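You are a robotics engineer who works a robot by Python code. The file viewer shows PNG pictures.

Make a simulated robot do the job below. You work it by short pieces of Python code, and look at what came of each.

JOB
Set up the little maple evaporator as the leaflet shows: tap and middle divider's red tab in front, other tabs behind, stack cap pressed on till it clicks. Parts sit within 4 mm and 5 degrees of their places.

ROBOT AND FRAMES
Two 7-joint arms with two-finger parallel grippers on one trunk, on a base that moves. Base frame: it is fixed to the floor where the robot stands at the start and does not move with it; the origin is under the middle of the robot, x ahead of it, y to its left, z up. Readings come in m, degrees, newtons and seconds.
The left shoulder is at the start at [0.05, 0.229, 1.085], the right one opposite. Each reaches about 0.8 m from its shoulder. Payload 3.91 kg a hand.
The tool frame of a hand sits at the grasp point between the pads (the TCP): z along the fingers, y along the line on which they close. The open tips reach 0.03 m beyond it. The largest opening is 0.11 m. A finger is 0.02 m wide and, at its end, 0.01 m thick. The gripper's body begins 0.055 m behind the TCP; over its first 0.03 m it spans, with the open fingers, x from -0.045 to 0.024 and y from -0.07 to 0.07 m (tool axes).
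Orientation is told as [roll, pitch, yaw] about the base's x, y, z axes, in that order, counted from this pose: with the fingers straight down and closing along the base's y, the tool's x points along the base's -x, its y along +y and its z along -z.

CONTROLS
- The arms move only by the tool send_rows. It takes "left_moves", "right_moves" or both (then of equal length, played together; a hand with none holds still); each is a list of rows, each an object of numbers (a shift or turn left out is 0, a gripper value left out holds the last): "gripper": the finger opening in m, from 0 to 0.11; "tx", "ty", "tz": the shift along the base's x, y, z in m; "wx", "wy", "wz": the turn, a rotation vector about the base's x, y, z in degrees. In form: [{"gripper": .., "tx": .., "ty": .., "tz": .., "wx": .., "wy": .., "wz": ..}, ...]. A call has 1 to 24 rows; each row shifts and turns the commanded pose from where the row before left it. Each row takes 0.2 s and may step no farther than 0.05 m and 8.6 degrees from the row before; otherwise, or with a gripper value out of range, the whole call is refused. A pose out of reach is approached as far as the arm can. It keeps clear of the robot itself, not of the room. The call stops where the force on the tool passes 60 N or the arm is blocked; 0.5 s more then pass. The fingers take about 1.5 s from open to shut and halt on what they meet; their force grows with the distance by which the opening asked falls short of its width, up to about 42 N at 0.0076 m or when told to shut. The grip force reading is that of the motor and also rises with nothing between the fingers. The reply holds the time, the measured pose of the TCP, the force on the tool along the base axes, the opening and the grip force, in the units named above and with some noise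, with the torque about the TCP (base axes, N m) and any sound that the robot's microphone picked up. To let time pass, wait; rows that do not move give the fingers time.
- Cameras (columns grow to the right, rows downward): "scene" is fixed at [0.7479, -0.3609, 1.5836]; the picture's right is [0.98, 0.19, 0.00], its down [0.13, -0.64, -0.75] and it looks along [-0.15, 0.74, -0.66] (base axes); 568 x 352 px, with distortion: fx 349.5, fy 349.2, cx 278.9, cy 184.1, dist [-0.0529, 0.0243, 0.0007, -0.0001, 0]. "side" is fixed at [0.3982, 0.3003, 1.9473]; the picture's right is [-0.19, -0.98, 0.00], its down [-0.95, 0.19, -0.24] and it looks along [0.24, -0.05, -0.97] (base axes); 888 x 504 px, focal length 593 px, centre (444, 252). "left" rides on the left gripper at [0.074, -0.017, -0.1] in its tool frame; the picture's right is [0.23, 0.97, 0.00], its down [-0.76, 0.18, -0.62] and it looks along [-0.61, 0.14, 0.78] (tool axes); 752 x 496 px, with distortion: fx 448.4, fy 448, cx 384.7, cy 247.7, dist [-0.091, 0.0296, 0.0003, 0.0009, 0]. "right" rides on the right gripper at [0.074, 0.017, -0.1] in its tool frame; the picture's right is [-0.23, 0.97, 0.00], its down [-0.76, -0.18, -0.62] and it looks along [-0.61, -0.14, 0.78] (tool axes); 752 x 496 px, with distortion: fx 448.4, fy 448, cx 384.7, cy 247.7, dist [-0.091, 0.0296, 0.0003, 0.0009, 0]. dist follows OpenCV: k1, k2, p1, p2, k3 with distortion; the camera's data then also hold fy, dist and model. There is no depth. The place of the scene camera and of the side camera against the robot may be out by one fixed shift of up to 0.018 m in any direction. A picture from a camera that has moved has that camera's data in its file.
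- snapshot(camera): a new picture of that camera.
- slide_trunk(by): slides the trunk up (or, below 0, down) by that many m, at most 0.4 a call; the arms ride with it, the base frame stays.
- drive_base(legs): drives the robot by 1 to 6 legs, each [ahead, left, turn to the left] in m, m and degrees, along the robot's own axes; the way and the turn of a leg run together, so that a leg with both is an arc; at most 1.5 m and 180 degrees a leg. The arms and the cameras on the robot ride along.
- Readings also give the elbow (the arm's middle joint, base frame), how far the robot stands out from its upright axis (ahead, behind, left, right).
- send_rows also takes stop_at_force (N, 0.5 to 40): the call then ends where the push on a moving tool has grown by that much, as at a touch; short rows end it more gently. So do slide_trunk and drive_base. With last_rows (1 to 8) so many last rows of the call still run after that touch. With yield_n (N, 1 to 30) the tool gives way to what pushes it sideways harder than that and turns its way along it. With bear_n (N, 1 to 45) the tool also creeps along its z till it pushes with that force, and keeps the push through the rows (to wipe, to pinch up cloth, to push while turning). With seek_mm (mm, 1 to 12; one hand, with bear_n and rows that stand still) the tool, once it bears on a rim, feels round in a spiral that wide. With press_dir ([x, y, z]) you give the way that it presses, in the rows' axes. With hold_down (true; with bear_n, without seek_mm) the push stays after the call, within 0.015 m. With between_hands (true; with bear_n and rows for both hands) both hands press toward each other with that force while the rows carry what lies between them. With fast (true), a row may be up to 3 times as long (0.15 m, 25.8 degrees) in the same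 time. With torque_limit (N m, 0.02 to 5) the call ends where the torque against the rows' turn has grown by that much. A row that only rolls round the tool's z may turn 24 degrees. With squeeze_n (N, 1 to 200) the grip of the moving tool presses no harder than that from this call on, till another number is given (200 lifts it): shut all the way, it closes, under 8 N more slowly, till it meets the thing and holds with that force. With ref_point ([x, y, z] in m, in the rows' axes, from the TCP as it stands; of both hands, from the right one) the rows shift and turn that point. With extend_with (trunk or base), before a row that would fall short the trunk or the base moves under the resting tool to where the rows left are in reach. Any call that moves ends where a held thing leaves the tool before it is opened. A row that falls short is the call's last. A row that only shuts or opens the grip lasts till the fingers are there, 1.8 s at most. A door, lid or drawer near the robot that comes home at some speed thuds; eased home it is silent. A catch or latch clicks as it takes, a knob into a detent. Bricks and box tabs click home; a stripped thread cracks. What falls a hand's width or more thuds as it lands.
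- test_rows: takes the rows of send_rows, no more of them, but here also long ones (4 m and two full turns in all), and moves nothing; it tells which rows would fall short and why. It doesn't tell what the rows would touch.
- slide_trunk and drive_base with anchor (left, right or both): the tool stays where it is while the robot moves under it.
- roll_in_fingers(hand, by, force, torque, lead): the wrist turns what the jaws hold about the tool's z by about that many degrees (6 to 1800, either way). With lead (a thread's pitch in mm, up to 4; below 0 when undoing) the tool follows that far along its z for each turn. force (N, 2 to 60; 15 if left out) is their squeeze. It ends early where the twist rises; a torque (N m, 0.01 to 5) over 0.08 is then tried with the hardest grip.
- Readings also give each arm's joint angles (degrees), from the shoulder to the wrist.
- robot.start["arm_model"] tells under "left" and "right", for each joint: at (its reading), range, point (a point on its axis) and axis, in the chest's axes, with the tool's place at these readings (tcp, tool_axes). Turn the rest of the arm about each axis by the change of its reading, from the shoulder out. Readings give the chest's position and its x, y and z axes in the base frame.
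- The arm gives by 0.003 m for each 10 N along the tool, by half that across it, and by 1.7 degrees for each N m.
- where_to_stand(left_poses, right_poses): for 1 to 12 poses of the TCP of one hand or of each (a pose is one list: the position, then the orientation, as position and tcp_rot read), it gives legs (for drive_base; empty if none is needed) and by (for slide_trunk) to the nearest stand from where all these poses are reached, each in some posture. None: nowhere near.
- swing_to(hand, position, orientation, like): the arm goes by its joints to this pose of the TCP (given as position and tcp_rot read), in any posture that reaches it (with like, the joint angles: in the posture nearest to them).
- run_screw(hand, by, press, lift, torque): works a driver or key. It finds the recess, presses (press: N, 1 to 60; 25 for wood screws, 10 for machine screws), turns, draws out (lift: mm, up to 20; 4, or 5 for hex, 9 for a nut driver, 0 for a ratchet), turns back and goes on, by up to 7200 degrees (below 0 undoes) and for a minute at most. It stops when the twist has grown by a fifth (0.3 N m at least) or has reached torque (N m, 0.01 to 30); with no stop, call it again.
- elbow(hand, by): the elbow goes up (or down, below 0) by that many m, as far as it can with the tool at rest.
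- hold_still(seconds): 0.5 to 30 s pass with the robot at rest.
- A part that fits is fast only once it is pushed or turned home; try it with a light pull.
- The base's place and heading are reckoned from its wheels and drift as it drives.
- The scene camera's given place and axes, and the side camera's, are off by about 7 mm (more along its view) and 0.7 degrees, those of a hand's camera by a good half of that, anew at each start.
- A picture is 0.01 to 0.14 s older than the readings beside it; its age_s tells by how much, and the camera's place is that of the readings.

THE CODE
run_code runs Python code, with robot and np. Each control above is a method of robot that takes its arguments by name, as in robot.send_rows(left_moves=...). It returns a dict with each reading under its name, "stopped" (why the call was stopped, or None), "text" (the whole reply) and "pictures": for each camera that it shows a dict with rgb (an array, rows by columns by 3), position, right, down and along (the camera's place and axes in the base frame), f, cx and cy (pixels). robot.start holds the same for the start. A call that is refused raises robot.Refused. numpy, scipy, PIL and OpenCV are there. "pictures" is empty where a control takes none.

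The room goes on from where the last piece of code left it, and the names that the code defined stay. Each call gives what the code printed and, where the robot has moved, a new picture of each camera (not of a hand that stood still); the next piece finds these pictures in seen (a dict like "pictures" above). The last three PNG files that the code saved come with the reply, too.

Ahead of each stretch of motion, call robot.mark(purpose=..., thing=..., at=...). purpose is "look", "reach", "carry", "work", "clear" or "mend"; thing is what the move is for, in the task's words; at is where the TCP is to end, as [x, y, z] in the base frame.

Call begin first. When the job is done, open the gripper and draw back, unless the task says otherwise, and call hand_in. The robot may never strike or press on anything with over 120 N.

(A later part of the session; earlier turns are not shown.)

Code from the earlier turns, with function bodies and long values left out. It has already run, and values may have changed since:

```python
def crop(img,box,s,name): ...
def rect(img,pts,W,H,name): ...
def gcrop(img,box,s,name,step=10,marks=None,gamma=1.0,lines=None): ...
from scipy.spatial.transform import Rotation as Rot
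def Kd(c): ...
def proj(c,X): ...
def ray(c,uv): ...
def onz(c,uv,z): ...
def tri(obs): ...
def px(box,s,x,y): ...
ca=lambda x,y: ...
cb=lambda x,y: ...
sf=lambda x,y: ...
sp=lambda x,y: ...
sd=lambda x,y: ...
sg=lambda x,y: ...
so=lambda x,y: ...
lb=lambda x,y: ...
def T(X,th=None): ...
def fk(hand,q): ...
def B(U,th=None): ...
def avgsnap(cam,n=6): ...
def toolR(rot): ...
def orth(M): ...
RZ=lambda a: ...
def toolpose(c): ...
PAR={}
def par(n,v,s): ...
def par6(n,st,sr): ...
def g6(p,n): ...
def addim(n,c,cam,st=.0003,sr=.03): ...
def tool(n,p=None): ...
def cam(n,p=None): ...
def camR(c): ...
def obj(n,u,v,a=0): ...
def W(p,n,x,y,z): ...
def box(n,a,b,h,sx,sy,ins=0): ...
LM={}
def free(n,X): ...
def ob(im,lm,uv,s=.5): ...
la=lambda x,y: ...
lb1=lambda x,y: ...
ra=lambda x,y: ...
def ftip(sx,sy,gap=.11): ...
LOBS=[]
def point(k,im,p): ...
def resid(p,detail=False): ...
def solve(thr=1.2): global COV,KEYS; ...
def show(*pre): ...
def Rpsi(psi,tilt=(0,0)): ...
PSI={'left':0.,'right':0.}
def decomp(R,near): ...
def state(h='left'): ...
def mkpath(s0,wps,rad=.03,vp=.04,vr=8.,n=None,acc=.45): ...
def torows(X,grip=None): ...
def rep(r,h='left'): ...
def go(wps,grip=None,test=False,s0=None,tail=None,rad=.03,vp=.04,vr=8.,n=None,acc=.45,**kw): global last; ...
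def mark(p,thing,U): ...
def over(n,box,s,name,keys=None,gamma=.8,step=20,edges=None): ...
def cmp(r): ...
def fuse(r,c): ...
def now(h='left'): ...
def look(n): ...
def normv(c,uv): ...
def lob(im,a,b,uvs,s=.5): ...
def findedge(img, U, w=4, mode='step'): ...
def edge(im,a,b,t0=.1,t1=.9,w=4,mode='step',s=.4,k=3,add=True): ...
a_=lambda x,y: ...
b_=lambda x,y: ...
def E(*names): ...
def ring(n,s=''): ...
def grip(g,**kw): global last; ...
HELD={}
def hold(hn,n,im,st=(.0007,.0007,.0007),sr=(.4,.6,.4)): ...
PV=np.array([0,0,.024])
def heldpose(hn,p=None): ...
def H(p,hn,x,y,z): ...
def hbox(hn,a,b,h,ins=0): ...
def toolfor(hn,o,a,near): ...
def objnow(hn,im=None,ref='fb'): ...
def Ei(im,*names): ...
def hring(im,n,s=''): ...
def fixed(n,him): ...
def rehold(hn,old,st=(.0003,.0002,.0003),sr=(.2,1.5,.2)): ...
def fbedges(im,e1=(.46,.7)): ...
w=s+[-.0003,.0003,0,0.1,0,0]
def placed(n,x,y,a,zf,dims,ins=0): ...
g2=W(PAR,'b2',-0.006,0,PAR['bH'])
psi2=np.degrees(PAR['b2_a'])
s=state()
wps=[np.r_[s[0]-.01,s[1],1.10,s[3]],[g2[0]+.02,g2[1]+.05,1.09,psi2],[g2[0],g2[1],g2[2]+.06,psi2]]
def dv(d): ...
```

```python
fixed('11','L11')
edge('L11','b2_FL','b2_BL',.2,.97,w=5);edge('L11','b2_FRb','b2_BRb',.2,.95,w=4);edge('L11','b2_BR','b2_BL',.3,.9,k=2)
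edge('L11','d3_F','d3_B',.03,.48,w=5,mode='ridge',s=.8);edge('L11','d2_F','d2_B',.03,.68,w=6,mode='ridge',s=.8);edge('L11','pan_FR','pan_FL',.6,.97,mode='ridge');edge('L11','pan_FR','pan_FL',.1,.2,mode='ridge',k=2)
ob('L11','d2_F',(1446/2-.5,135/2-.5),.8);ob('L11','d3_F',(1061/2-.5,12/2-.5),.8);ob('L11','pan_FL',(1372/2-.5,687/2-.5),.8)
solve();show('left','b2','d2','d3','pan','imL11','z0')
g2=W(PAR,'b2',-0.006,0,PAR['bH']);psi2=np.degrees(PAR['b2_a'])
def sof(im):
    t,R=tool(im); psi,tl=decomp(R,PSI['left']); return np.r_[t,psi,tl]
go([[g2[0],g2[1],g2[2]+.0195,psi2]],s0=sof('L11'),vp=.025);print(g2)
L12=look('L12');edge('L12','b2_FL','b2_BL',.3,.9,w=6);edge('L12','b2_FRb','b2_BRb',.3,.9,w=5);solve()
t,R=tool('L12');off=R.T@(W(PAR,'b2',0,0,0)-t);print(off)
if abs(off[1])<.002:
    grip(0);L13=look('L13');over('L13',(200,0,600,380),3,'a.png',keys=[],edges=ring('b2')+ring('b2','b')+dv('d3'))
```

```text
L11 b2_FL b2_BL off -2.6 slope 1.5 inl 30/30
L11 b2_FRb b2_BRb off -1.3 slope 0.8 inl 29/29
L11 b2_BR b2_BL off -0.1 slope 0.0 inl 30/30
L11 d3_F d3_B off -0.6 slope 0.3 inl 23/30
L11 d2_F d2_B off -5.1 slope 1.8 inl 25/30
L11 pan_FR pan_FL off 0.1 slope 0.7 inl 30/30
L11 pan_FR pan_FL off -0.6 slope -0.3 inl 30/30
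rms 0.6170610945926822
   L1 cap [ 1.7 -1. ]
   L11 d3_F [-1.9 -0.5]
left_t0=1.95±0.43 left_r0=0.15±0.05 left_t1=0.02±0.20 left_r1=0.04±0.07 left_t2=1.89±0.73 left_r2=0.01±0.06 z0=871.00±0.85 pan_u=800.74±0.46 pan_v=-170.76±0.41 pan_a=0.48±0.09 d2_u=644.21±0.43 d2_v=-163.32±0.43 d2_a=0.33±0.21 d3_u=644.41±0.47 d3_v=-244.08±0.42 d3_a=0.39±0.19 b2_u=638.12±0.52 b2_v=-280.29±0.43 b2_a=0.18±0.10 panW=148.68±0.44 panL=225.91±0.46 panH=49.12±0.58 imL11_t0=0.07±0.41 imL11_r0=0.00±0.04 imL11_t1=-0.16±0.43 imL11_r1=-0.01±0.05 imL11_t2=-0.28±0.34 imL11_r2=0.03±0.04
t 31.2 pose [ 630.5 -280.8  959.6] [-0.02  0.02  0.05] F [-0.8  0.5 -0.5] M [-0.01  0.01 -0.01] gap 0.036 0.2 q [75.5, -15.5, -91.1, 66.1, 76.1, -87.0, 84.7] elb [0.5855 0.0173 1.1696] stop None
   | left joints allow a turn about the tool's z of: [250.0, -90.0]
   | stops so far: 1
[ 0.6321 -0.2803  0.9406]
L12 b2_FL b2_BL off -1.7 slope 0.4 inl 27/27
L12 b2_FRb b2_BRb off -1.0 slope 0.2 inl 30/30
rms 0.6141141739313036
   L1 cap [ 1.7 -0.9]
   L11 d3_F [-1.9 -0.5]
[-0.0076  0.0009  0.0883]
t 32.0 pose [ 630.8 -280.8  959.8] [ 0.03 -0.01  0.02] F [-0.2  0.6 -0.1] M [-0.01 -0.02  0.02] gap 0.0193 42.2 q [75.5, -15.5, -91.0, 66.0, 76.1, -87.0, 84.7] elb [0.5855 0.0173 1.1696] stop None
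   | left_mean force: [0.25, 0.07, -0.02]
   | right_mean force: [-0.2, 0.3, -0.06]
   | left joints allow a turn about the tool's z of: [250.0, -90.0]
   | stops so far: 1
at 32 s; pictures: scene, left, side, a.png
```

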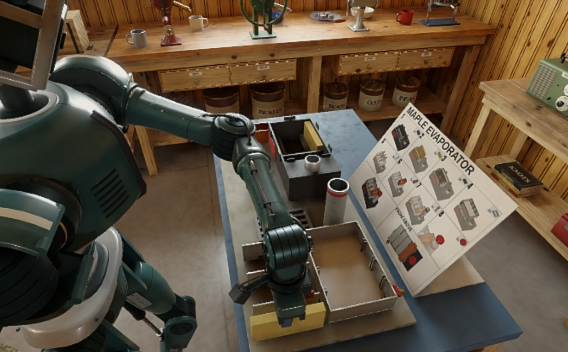

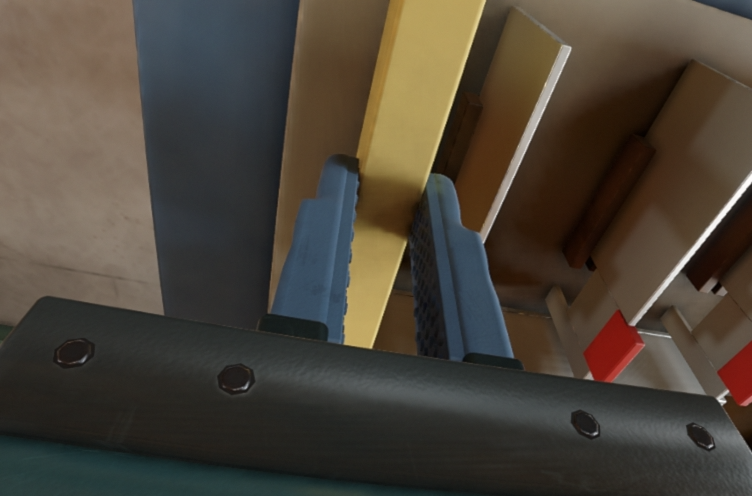

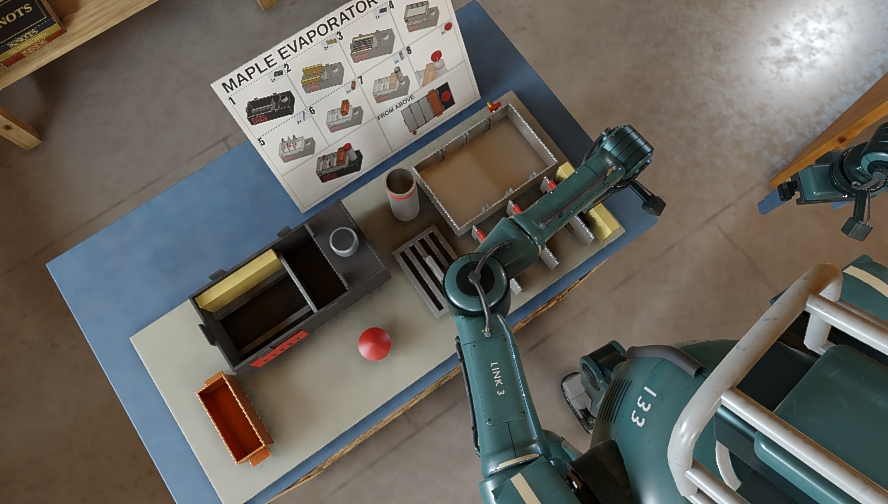

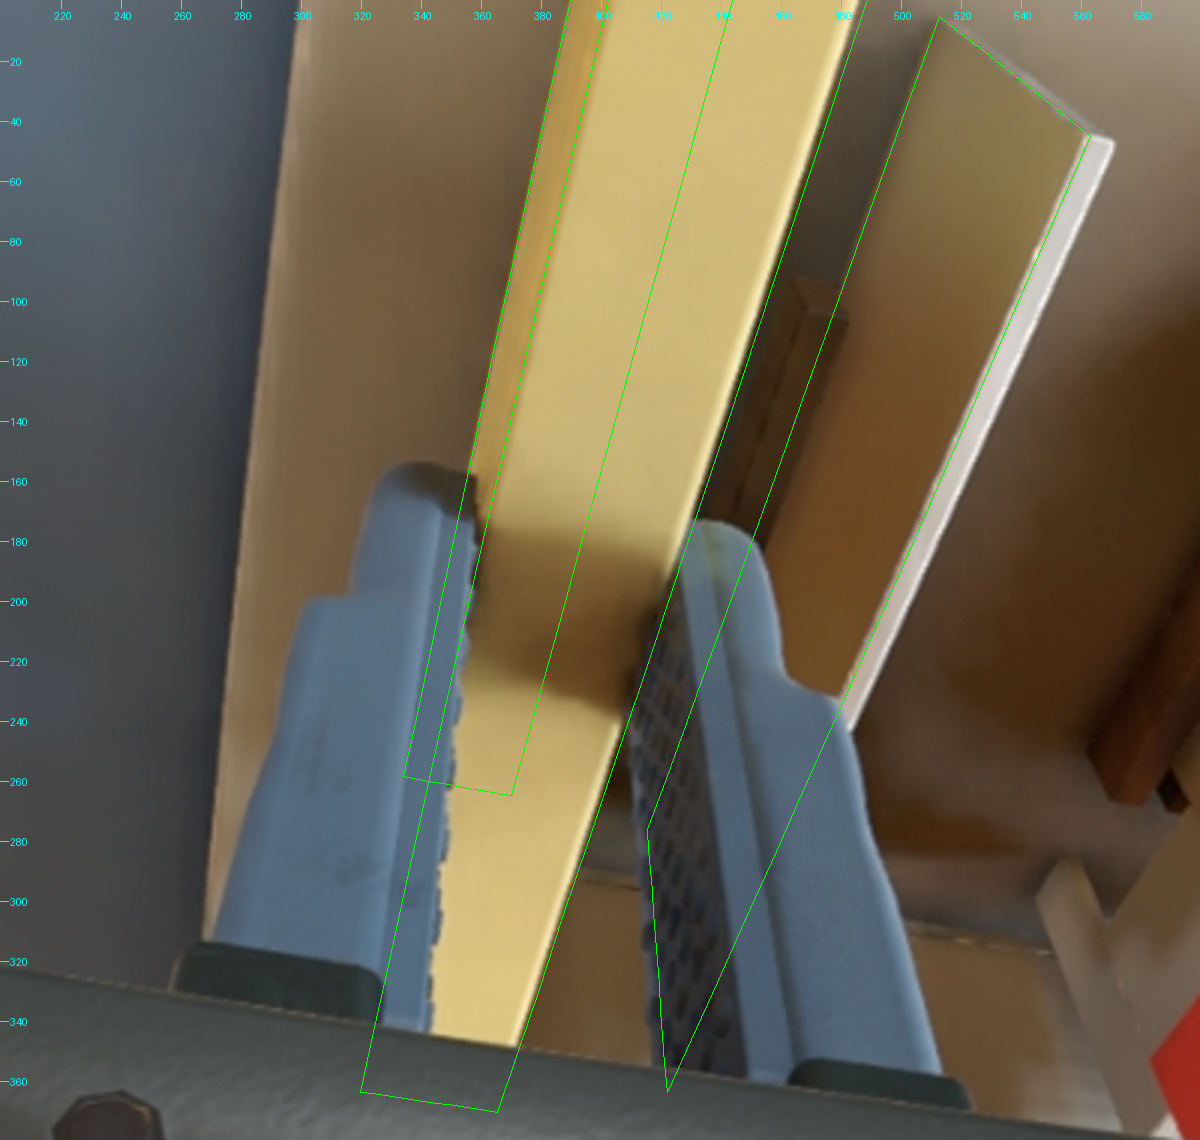

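```python
LOBS[:]=[o for o in LOBS if not(o[0]=='L11' and o[1] in('d3_F','d2_F'))]
par('dT',.003,.001)
for d in('d1','d2','d3'):
    for nm,sx,sy in(('FR',-1,-1),('FL',-1,1),('BR',1,-1),('BL',1,1)):
        LM[d+'_'+nm]=box(d,'dL','dT','dH',sx,sy);LM[d+'_'+nm+'b']=box(d,'dL','dT',None,sx,sy)
def dedge(im,d,t0,t1,w=8,**k):
    edge(im,d+'_FR',d+'_BR',t0,t1,w=w,mode='down',**k);edge(im,d+'_FL',d+'_BL',t0,t1,w=w,mode='up',**k)
dedge('L11','d3',.03,.46);dedge('L11','d2',.03,.66);dedge('L13','d3',.03,.42);dedge('L13','d2',.2,.66);dedge('L12','d3',.03,.3);dedge('L12','d2',.2,.66)
ob('L13','d3_F',px((200,0),3,1101,137),.8)
solve();show('b2','d2','d3','dT','dL','dH','imL13')
def square(hn):
    t,R=HELD[hn]; x=R[:,0]; ax=int(np.argmax(np.abs(R[1]))); v=R[:,ax]*np.sign(R[1,ax])
    dR=Rot.align_vectors([[0,1,0]],[v])[0].as_matrix(); t=PV+dR@(t-PV); t[1]=0; HELD[hn]=(t,dR@R)
hold('h2','b2','L13',st=(.0006,.0003,.0006),sr=(.2,.4,.15));square('h2');hbox('h2','bL','bT','bH')
tg=toolfor('h2',W(PAR,'fb',-.0585,.0685,.115),PAR['fb_a']+np.pi/2,90);print(tg)
s=state()
wps=[np.r_[s[:2],1.10,s[3:]],np.r_[.67,.06,1.115,60,0,0],np.r_[tg[0]-.005,tg[1]-.01,1.11,tg[3:]],tg]
go(wps,test=True,rad=[.065,.1,.03])
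mark('carry','second firebrick',tg-[0,0,.072,0,0,0])
go(wps,rad=[.065,.1,.03],vp=.044)
L14=look('L14');fixed('14','L14');over('L14',(0,0,752,420),2,'a.png',keys=[],gamma=.6,edges=ring('fb')+ring('fi')+ring('pb1')+ring('rO')+hring('L14','h2')+hring('L14','h2','b'))
over('C14',(245,70,325,160),12,'b.png',keys=[],edges=hring('C14','h2')+hring('C14','h2','b'))
over('S14',(200,260,340,390),8,'c.png',keys=[],edges=hring('S14','h2')+hring('S14','h2','b'))
```

```text
L11 d3_FR d3_BR off -1.3 slope 0.9 inl 30/30
L11 d3_FL d3_BL off -1.9 slope 0.7 inl 30/30
L11 d2_FR d2_BR off 0.3 slope 0.1 inl 30/30
L11 d2_FL d2_BL off 0.1 slope 0.1 inl 30/30
L13 d3_FR d3_BR off -3.0 slope 0.7 inl 30/30
L13 d3_FL d3_BL off -3.4 slope 1.0 inl 30/30
L13 d2_FR d2_BR off -1.7 slope 0.4 inl 29/30
L13 d2_FL d2_BL off -1.3 slope 0.4 inl 30/30
L12 d3_FR d3_BR off -1.7 slope 0.4 inl 30/30
L12 d3_FL d3_BL off -2.2 slope 0.6 inl 30/30
L12 d2_FR d2_BR off 0.2 slope 0.2 inl 29/30
L12 d2_FL d2_BL off 0.6 slope 0.0 inl 30/30
rms 0.5804209729792253
   L1 cap [ 1.7 -0.9]
d2_u=644.06±0.40 d2_v=-163.24±0.35 d2_a=0.28±0.11 d3_u=644.24±0.41 d3_v=-243.30±0.28 d3_a=0.28±0.10 b2_u=638.03±0.47 b2_v=-280.00±0.29 b2_a=0.18±0.09 dL=141.82±0.33 dH=59.95±0.59 imL13_t0=0.14±0.35 imL13_r0=-0.01±0.05 imL13_t1=-0.09±0.29 imL13_r1=0.00±0.05 imL13_t2=-0.50±0.30 imL13_r2=-0.01±0.05 dT=3.08±0.05
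held [-7.1139  0.9273 88.0945]
[ 0.744   0.2984  1.0743 90.2026 -0.019  -0.0001]
21 rows; every row is in reach
t 36.7 pose [ 743.   298.2 1074.8] [90.36  0.   -0.09] F [ 0.5 -0.4 -4.3] M [-0.04  0.02 -0.02] gap 0.0193 42.2 q [84.2, 66.0, -78.3, 87.4, 87.3, -96.2, 114.0] elb [0.4644 0.3995 1.2335] stop None
   | left joints allow a turn about the tool's z of: [280.0, -50.0]
   | stops so far: 1
at 37 s; pictures: scene, left, side, a.png, b.png, c.png
```

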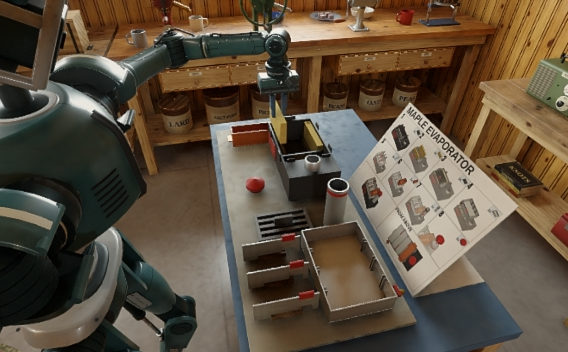

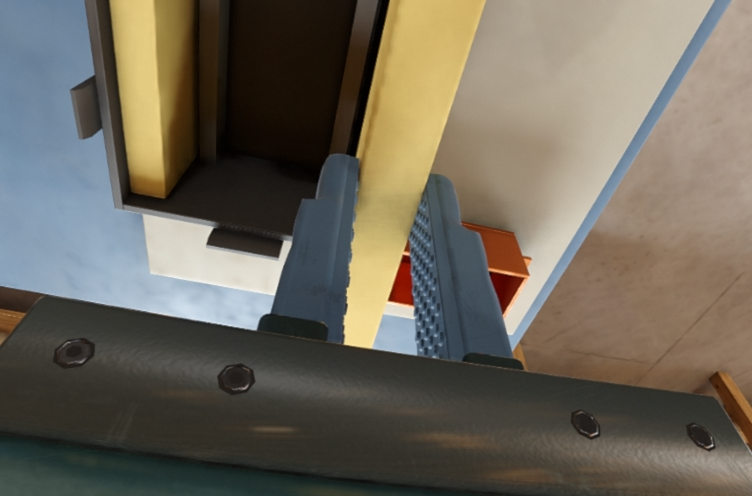

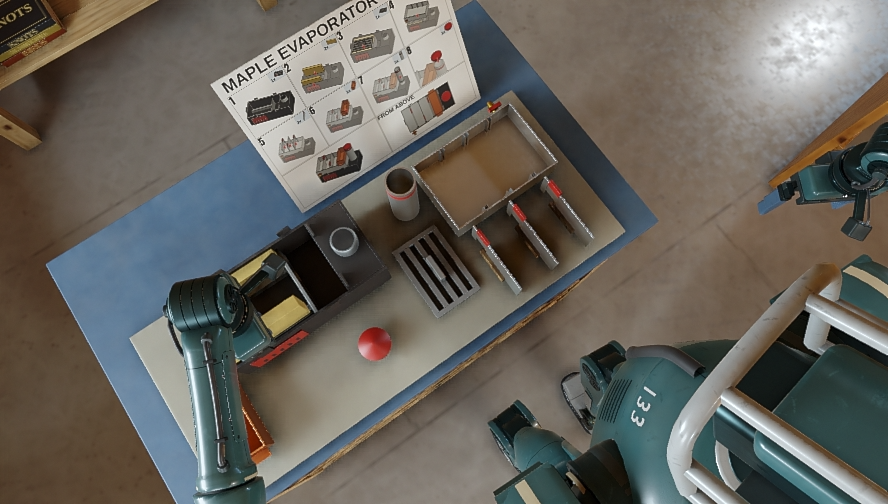

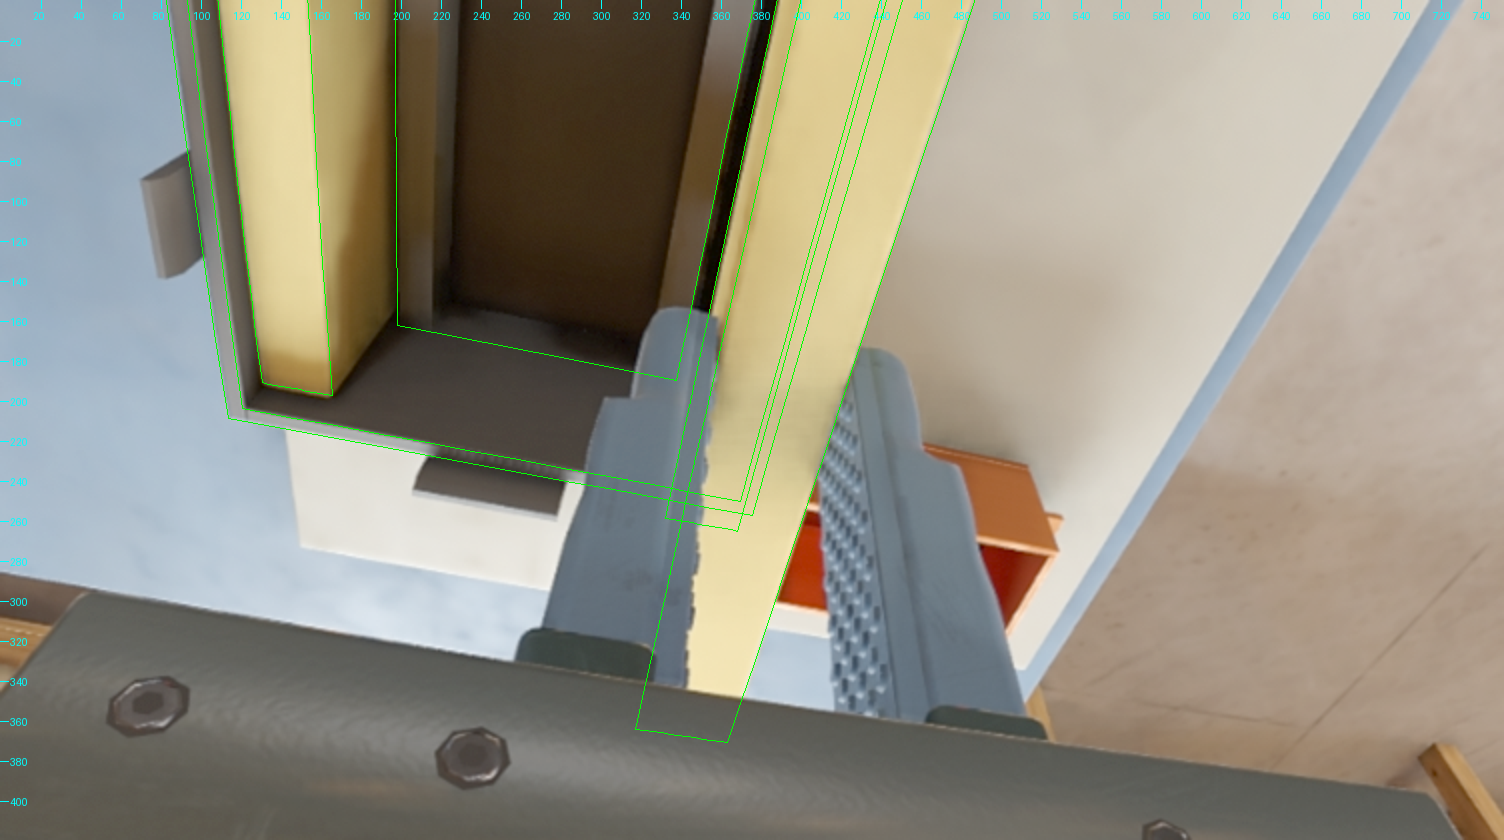

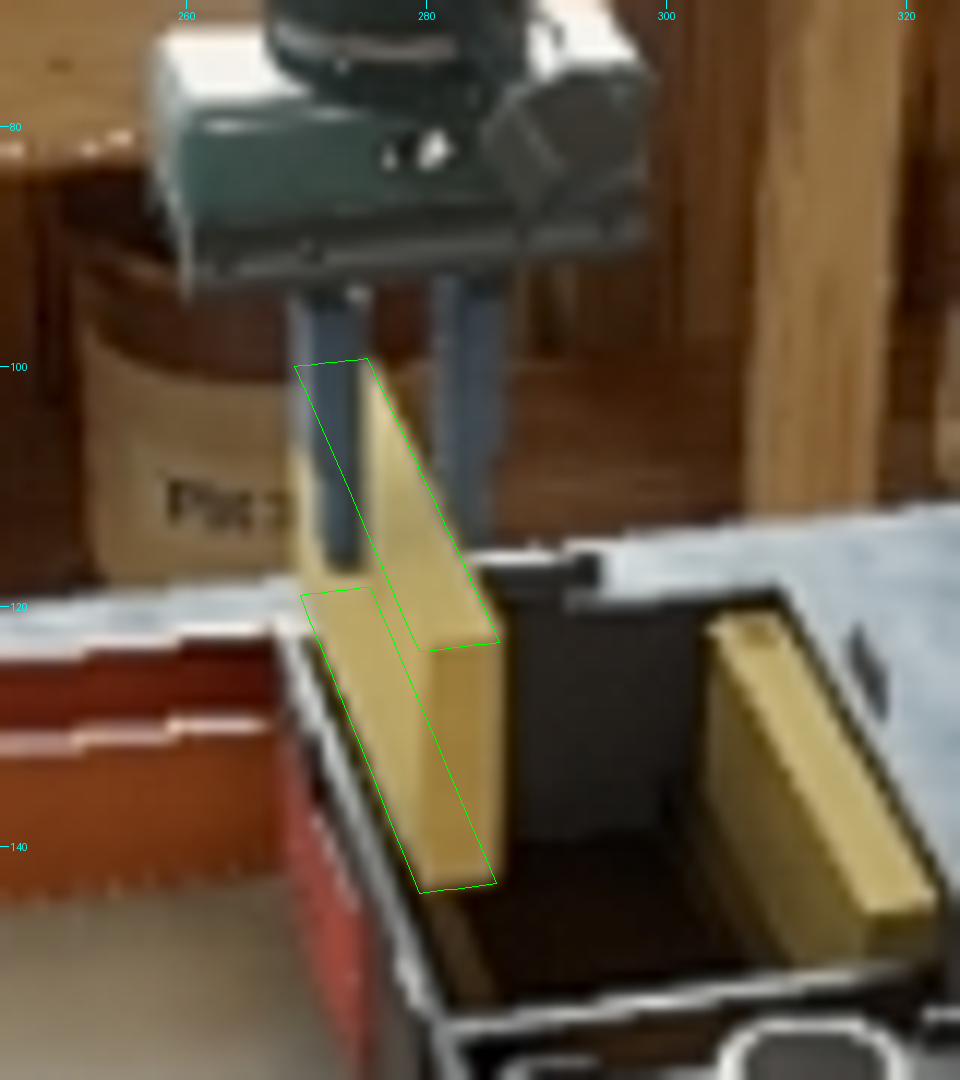

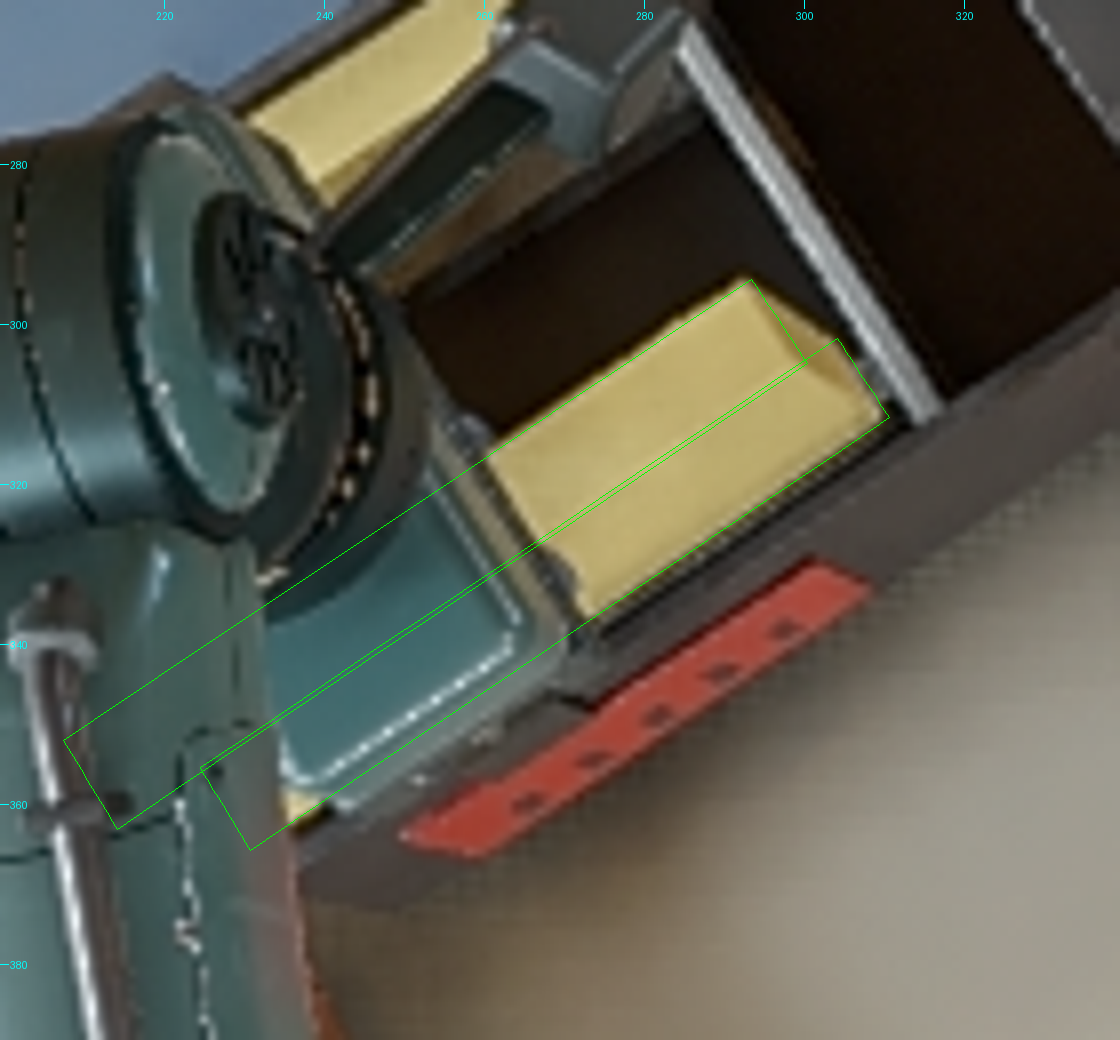

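```python
edge('L14','fb_BR','fb_BL',.56,.7,w=3,k=2);edge('L14','fb_BR','fb_BL',.86,.98,w=3,k=2);edge('L14','fb_FL','fb_BL',.66,.97,w=3);edge('L14','fi_FL','fi_BL',.66,.97,w=2);edge('L14','rO_FR','rO_FL',.45,.8,w=3);edge('L14','rO_BR','rO_BL',.3,.6,w=3)
edge('L14','pb1_BR','pb1_BL',.2,.9,w=3);edge('L14','h2_FL','h2_BL',.25,.45,k=2);edge('L14','h2_FL','h2_BL',.68,.8,k=2);edge('L14','h2_FRb','h2_BRb',.3,.6)
ob('S14','h2_FR',px((200,260),8,745,274),.4);ob('S14','h2_FLb',px((200,260),8,886,417),.4);ob('C14','h2_FLb',px((245,70),12,421,891),.4);ob('C14','h2_FRb',px((245,70),12,502,880),.4);ob('C14','h2_FR',px((245,70),12,503,638),.4)
ob('L14','pre_FR',(1057/2-.5,551/2-.5),.8);ob('L14','pre_FRb',(1029/2-.5,463/2-.5),.8);ob('L14','mat_BL',(300/2-.5,547/2-.5),.8)
solve();show('left','fb','h2','brY','rO','imL14');print(objnow('h2','L14'));print(objnow('h1','L5'),objnow('h1','L6'),objnow('h1','L8'))
```

```text
L14 fb_BR fb_BL off -1.1 slope -0.0 inl 12/12
L14 fb_BR fb_BL off -0.5 slope 0.3 inl 30/30
L14 fb_FL fb_BL off 1.0 slope 0.5 inl 30/30
L14 fi_FL fi_BL off -0.1 slope 0.1 inl 30/30
L14 rO_FR rO_FL off -0.5 slope 0.0 inl 30/30
L14 rO_BR rO_BL off -1.5 slope 0.3 inl 22/23
L14 pb1_BR pb1_BL off -0.3 slope 0.2 inl 24/24
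L14 h2_FL h2_BL off 0.5 slope -0.1 inl 30/30
L14 h2_FL h2_BL off -0.1 slope 0.2 inl 30/30
L14 h2_FRb h2_BRb off -1.2 slope -0.1 inl 28/30
rms 0.6017232253465612
   L1 pre_BR [-1.3  0.8]
   L1 cap [ 1.7 -1. ]
left_t0=1.91±0.35 left_r0=0.12±0.04 left_t1=-0.09±0.18 left_r1=0.00±0.06 left_t2=1.84±0.60 left_r2=0.01±0.05 fb_u=802.69±0.20 fb_v=237.14±0.29 fb_a=0.20±0.06 fbW=149.27±0.22 fbL=298.97±0.33 fbH=100.20±0.48 fbB=15.41±0.58 fbT=4.15±0.15 fbF=20.34±0.46 rO=46.41±0.11 brY=-7.18±0.27 h2_t0=-0.07±0.42 h2_r0=-0.40±0.12 h2_t1=-0.05±0.14 h2_r1=0.08±0.30 h2_t2=0.05±0.51 h2_r2=-0.12±0.10 imL14_t0=0.47±0.30 imL14_r0=0.00±0.05 imL14_t1=0.32±0.40 imL14_r1=-0.00±0.05 imL14_t2=-0.05±0.27 imL14_r2=0.02±0.04
(array([-59.2584,  68.6696, 115.4354]), array([90.2904, -0.0629,  0.3098]))
(array([ 60.6411,  70.0103, 120.343 ]), array([90.0815, -0.0296,  0.4618])) (array([57.8965, 71.2551, 99.1681]), array([90.0067,  0.0349,  0.5396])) (array([59.1891, 68.4195, 51.1152]), array([89.9424, -0.0205,  0.5855]))
at 37 s; pictures: none, as the robot has not moved
```

```python
s=sof('L14')
w1=s+[.0011,0,-.007,-.2,0,0]; w2=w1.copy(); w2[2]=1.002
go([w1,w2],s0=s,rad=.003,vp=.006,stop_at_force=4.5)
L15=look('L15');fixed('15','L15')
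def fbl(im):
    edge(im,'fb_BR','fb_BL',.86,.96,w=4,k=2);edge(im,'fb_FL','fb_BL',.66,.97,w=3);edge(im,'rO_BR','rO_BL',.3,.6,w=4);edge(im,'pb1_BR','pb1_BL',.3,.85,w=5);edge(im,'pb1_FL','pb1_BL',.2,.8,w=4,k=2)
fbl('L15');solve();print(objnow('h2','L15'))
over('L15',(0,0,752,420),2,'a.png',keys=[],gamma=.6,edges=E('fb_BR','fb_BL','fb_FL')+ring('pb1')+ring('rO')+hring('L15','h2')+hring('L15','h2','b'))
```

```text
t 40.2 pose [ 745.   298.3 1002.8] [90.42  0.03 -0.15] F [-0.2  1.4 -3.3] M [-0.04  0.03  0.  ] gap 0.0193 42.1 q [76.0, 65.3, -80.1, 86.0, 84.3, -86.6, 113.5] elb [0.4625 0.3984 1.2117] stop None
   | left joints allow a turn about the tool's z of: [280.0, -60.0]
   | stops so far: 1
L15 fb_BR fb_BL off 0.1 slope 0.2 inl 30/30
L15 fb_FL fb_BL not seen
L15 rO_BR rO_BL off -1.2 slope 0.2 inl 30/30
L15 pb1_BR pb1_BL off 0.4 slope -0.2 inl 26/26
L15 pb1_FL pb1_BL off -2.7 slope 0.1 inl 30/30
rms 0.6023686505266824
   L1 pre_BR [-1.2  0.8]
   L1 cap [ 1.7 -1. ]
(array([-57.0019,  68.3648,  42.8087]), array([90.3449, -0.0216,  0.2302]))
at 40 s; pictures: scene, left, side, a.png
```

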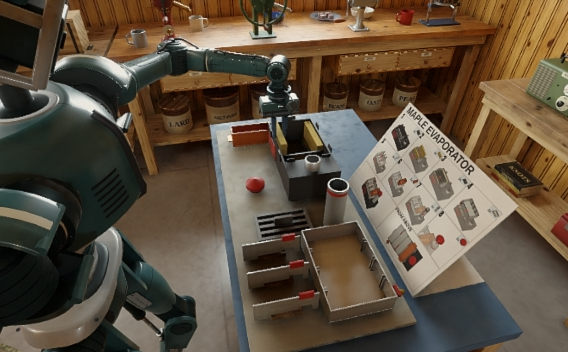

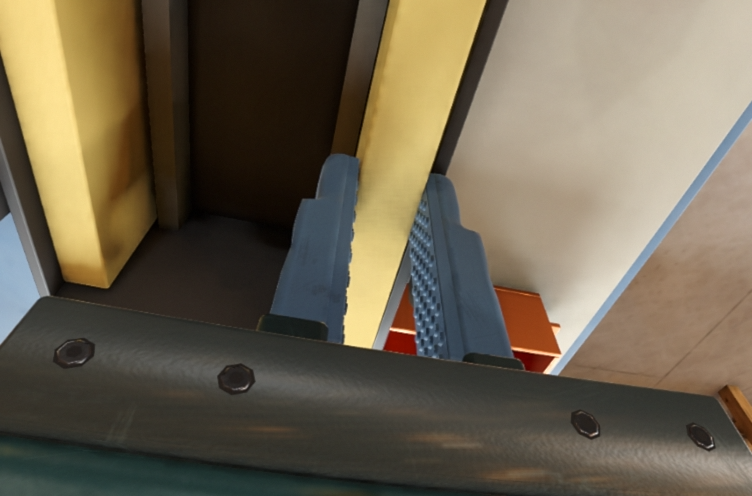

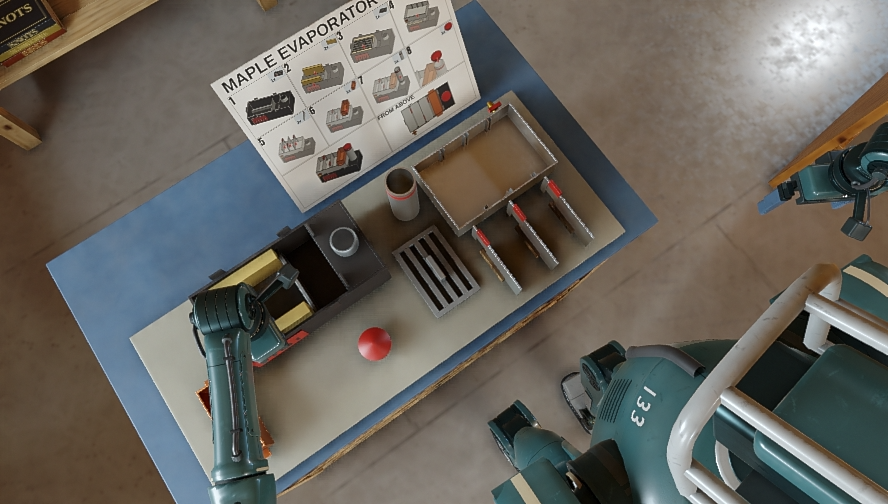

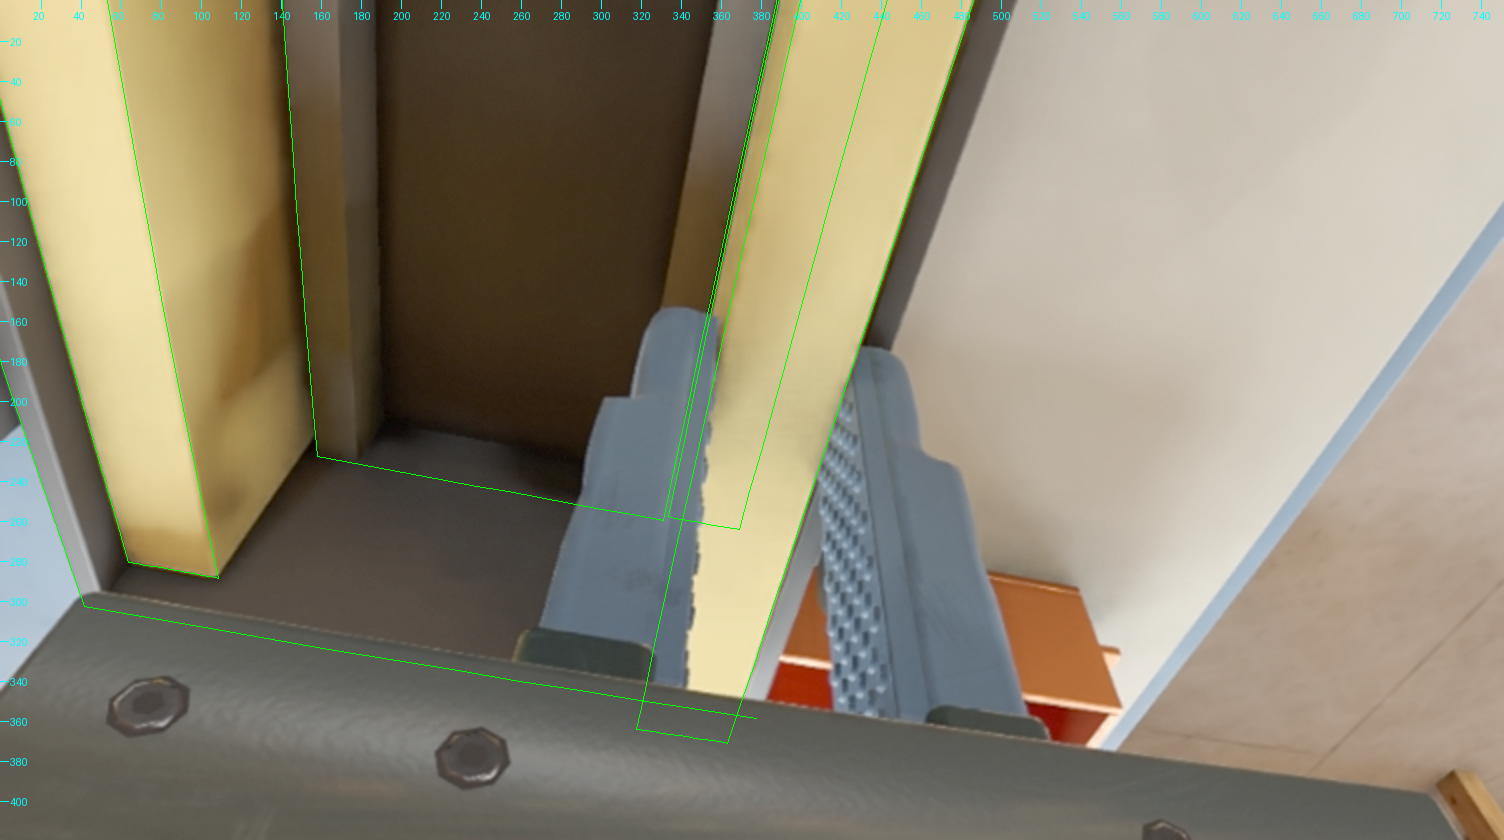

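```python
s=state()
go([s+[-.0027,.0003,-.0003,-.25,0,0]],s0=s,vp=.004,stop_at_force=5)
L16=look('L16');fbl('L16');solve();o,a=objnow('h2','L16');print(o,a)
if o[0]<-58.6:
    mark('clear','second firebrick',state());grip(.027)
    L17=look('L17');placed('pb2',o[0]/1000,o[1]/1000,0,lambda p:p['fbF'],('bT','bL','bH'))
    over('L17',(0,0,752,420),2,'a.png',keys=[],gamma=.6,edges=ring('pb1')+ring('pb2'))
```

```text
t 41.6 pose [ 743.6  298.  1002.2] [89.95  0.01 -0.02] F [-0.2  0.1 -2.9] M [-0.01  0.03  0.04] gap 0.0193 42.3 q [75.8, 65.5, -80.0, 86.4, 84.3, -86.7, 113.2] elb [0.4604 0.3982 1.2109] stop stopped in row 3 (left hand): the force on the tool changed by as much as was asked; the commanded pose now lies on the row's line, as far along as the tool got
   | left joints allow a turn about the tool's z of: [280.0, -60.0]
   | stops so far: 1
   | stopped in row 3 (left hand): the force on the tool changed by as much as was asked; the commanded pose now lies on the row's line, as far along as the tool got
L16 fb_BR fb_BL off -0.0 slope 0.0 inl 30/30
L16 fb_FL fb_BL not seen
L16 rO_BR rO_BL off -0.5 slope 0.2 inl 30/30
L16 pb1_BR pb1_BL off -0.1 slope 0.1 inl 23/23
L16 pb1_FL pb1_BL off -0.4 slope -0.0 inl 30/30
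rms 0.5986040187601166
   L1 pre_BR [-1.2  0.8]
   L1 cap [ 1.7 -1. ]
[-58.7912  68.2099  42.6203] [89.8801 -0.0277  0.3604]
t 42.2 pose [ 743.8  297.7 1002.3] [89.91  0.01 -0.03] F [-0.5  0.9  2. ] M [0.02 0.01 0.01] gap 0.0267 0.0 q [75.8, 65.4, -80.0, 86.3, 84.3, -86.7, 113.1] elb [0.4604 0.3982 1.2109] stop None
   | left_mean force: [-0.4, 0.11, -0.09]
   | right_mean force: [0.05, 0.41, 0.15]
   | left joints allow a turn about the tool's z of: [280.0, -60.0]
   | stops so far: 1
at 42 s; pictures: scene, left, side, a.png
```

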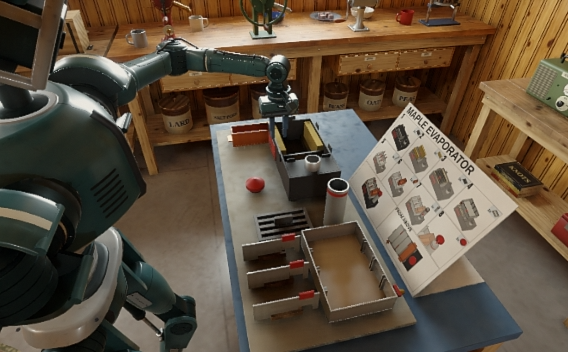

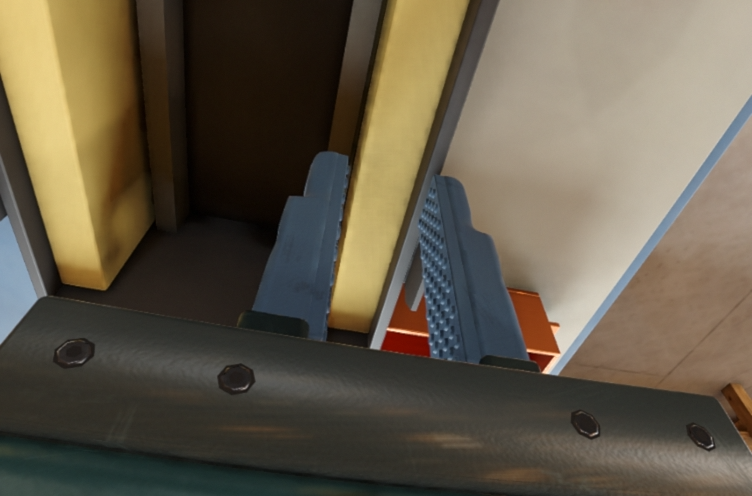

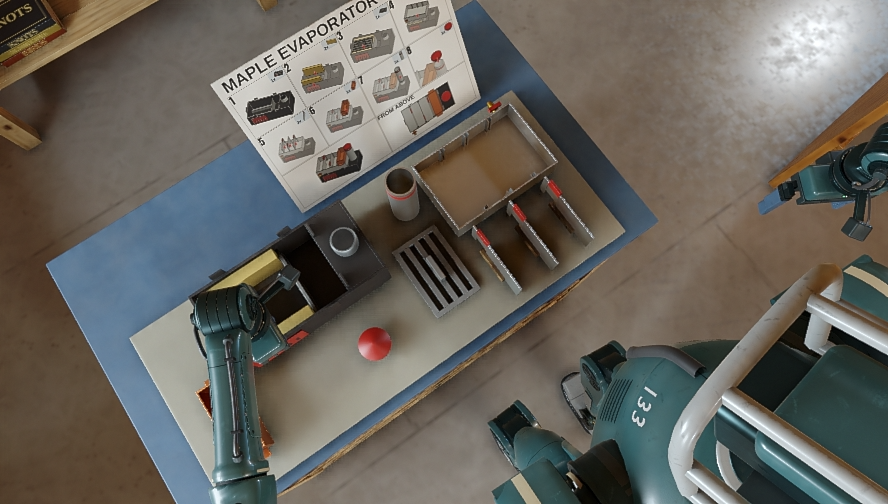

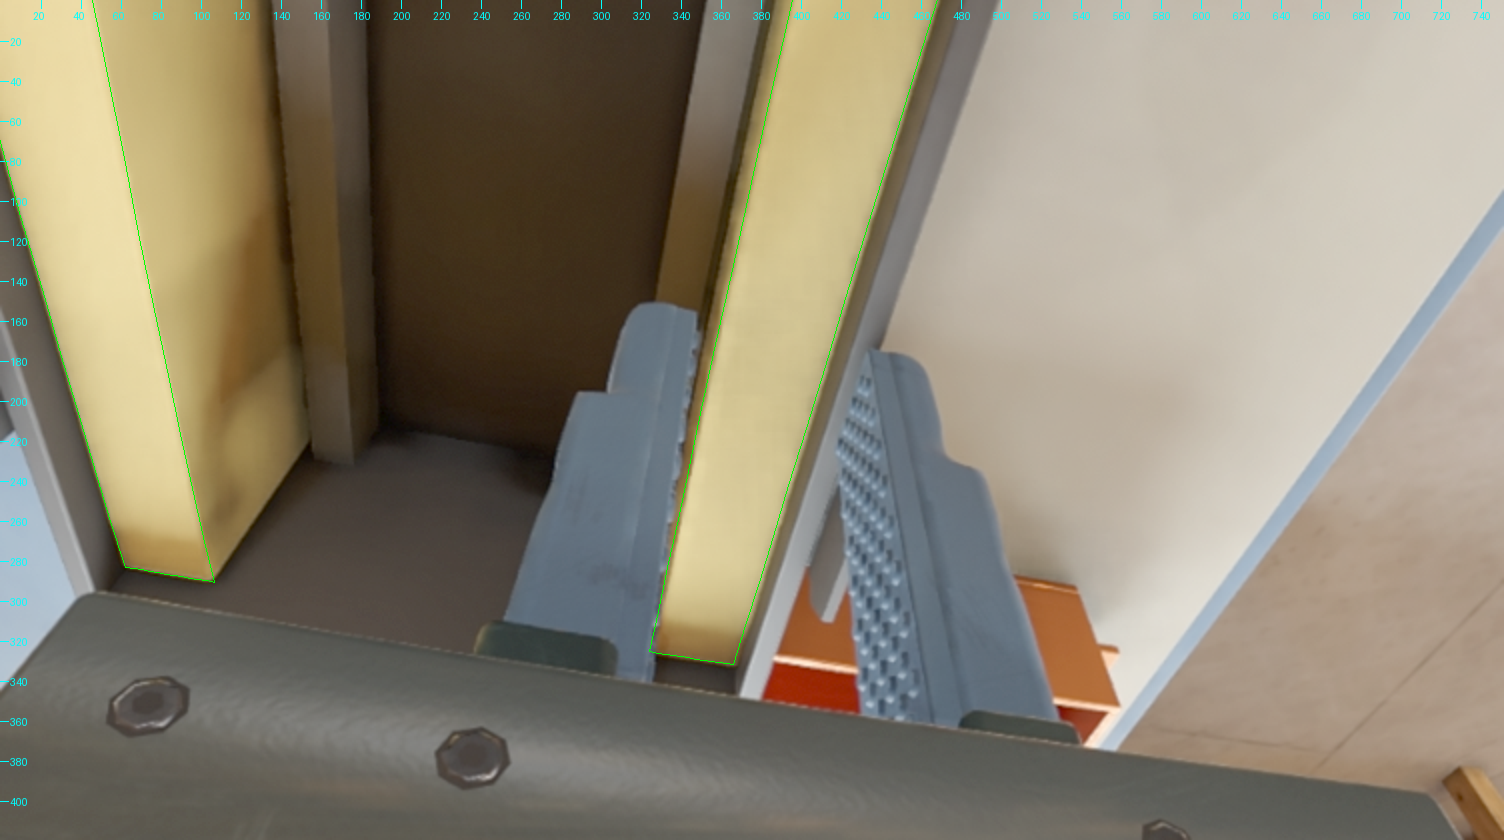

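```python
fbl('L17');edge('L17','pb2_FR','pb2_FL',.3,.9);edge('L17','pb2_BR','pb2_BL',.3,.9,w=2.5);edge('L17','pb2_FL','pb2_BL',.2,.8,k=2);edge('L17','fb_FR','fb_FL',.6,.68,k=2)
solve();show('pb','gr','gh','bT','fbW')
g3=W(PAR,'gr',0,0,.047);psi3=np.degrees(PAR['gr_a'])
s=state()
wps=[np.r_[s[:2],1.075,s[3]],[g3[0],g3[1]+.02,1.065,psi3+8],[g3[0],g3[1],g3[2]+.055,psi3]]
go(wps,test=True,rad=.05)
mark('reach','grate',g3)
go(wps,rad=.05,grip={3:.034})
L18=look('L18');fixed('18','L18')
over('L18',(0,0,752,420),2,'a.png',keys=[],gamma=.7,edges=ring('gr')+ring('gh')+E('fb_FRb','fb_FR','fb_BR')+E('fb_FRb','fb_BRb')+ring('pan'))
over('S18',(180,190,400,390),6,'b.png',keys=[],gamma=.6,edges=ring('pb1')+ring('pb2'))
```

```text
L17 fb_BR fb_BL off 0.3 slope 0.2 inl 30/30
L17 fb_FL fb_BL not seen
L17 rO_BR rO_BL off -0.3 slope 0.1 inl 30/30
L17 pb1_BR pb1_BL off 0.1 slope -0.0 inl 24/24
L17 pb1_FL pb1_BL off -0.1 slope -0.0 inl 30/30
L17 pb2_FR pb2_FL off -1.6 slope -0.2 inl 30/30
L17 pb2_BR pb2_BL off -1.4 slope -1.2 inl 26/30
L17 pb2_FL pb2_BL off -0.7 slope -0.2 inl 30/30
L17 fb_FR fb_FL off -0.3 slope -0.1 inl 27/30
rms 0.5932114709218205
   L1 pre_BR [-1.2  0.8]
   L1 cap [ 1.7 -1. ]
gr_u=695.17±0.27 gr_v=13.16±0.27 gr_a=0.21±0.10 fbW=149.22±0.21 bT=19.73±0.07 grL=149.74±0.37 grW=95.87±0.36 grH=8.57±0.50 ghL=49.65±0.31 ghT=9.27±0.31 ghH=33.94±0.53 pb1_x=59.22±0.12 pb1_y=68.95±0.34 pb1_a=0.05±0.08 pb2_x=-59.22±0.13 pb2_y=68.54±0.42 pb2_a=0.31±0.11
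16 rows; every row is in reach
t 45.9 pose [694.   14.2 974.3] [ 0.37 -0.12  0.19] F [0.6 0.4 0.8] M [-0.02  0.02  0.01] gap 0.0336 0.1 q [74.8, 36.3, -85.3, 102.3, 77.4, -88.3, 68.7] elb [0.566  0.2861 1.1767] stop None
   | left joints allow a turn about the tool's z of: [240.0, -100.0]
   | stops so far: 1
at 46 s; pictures: scene, left, side, a.png, b.png
```

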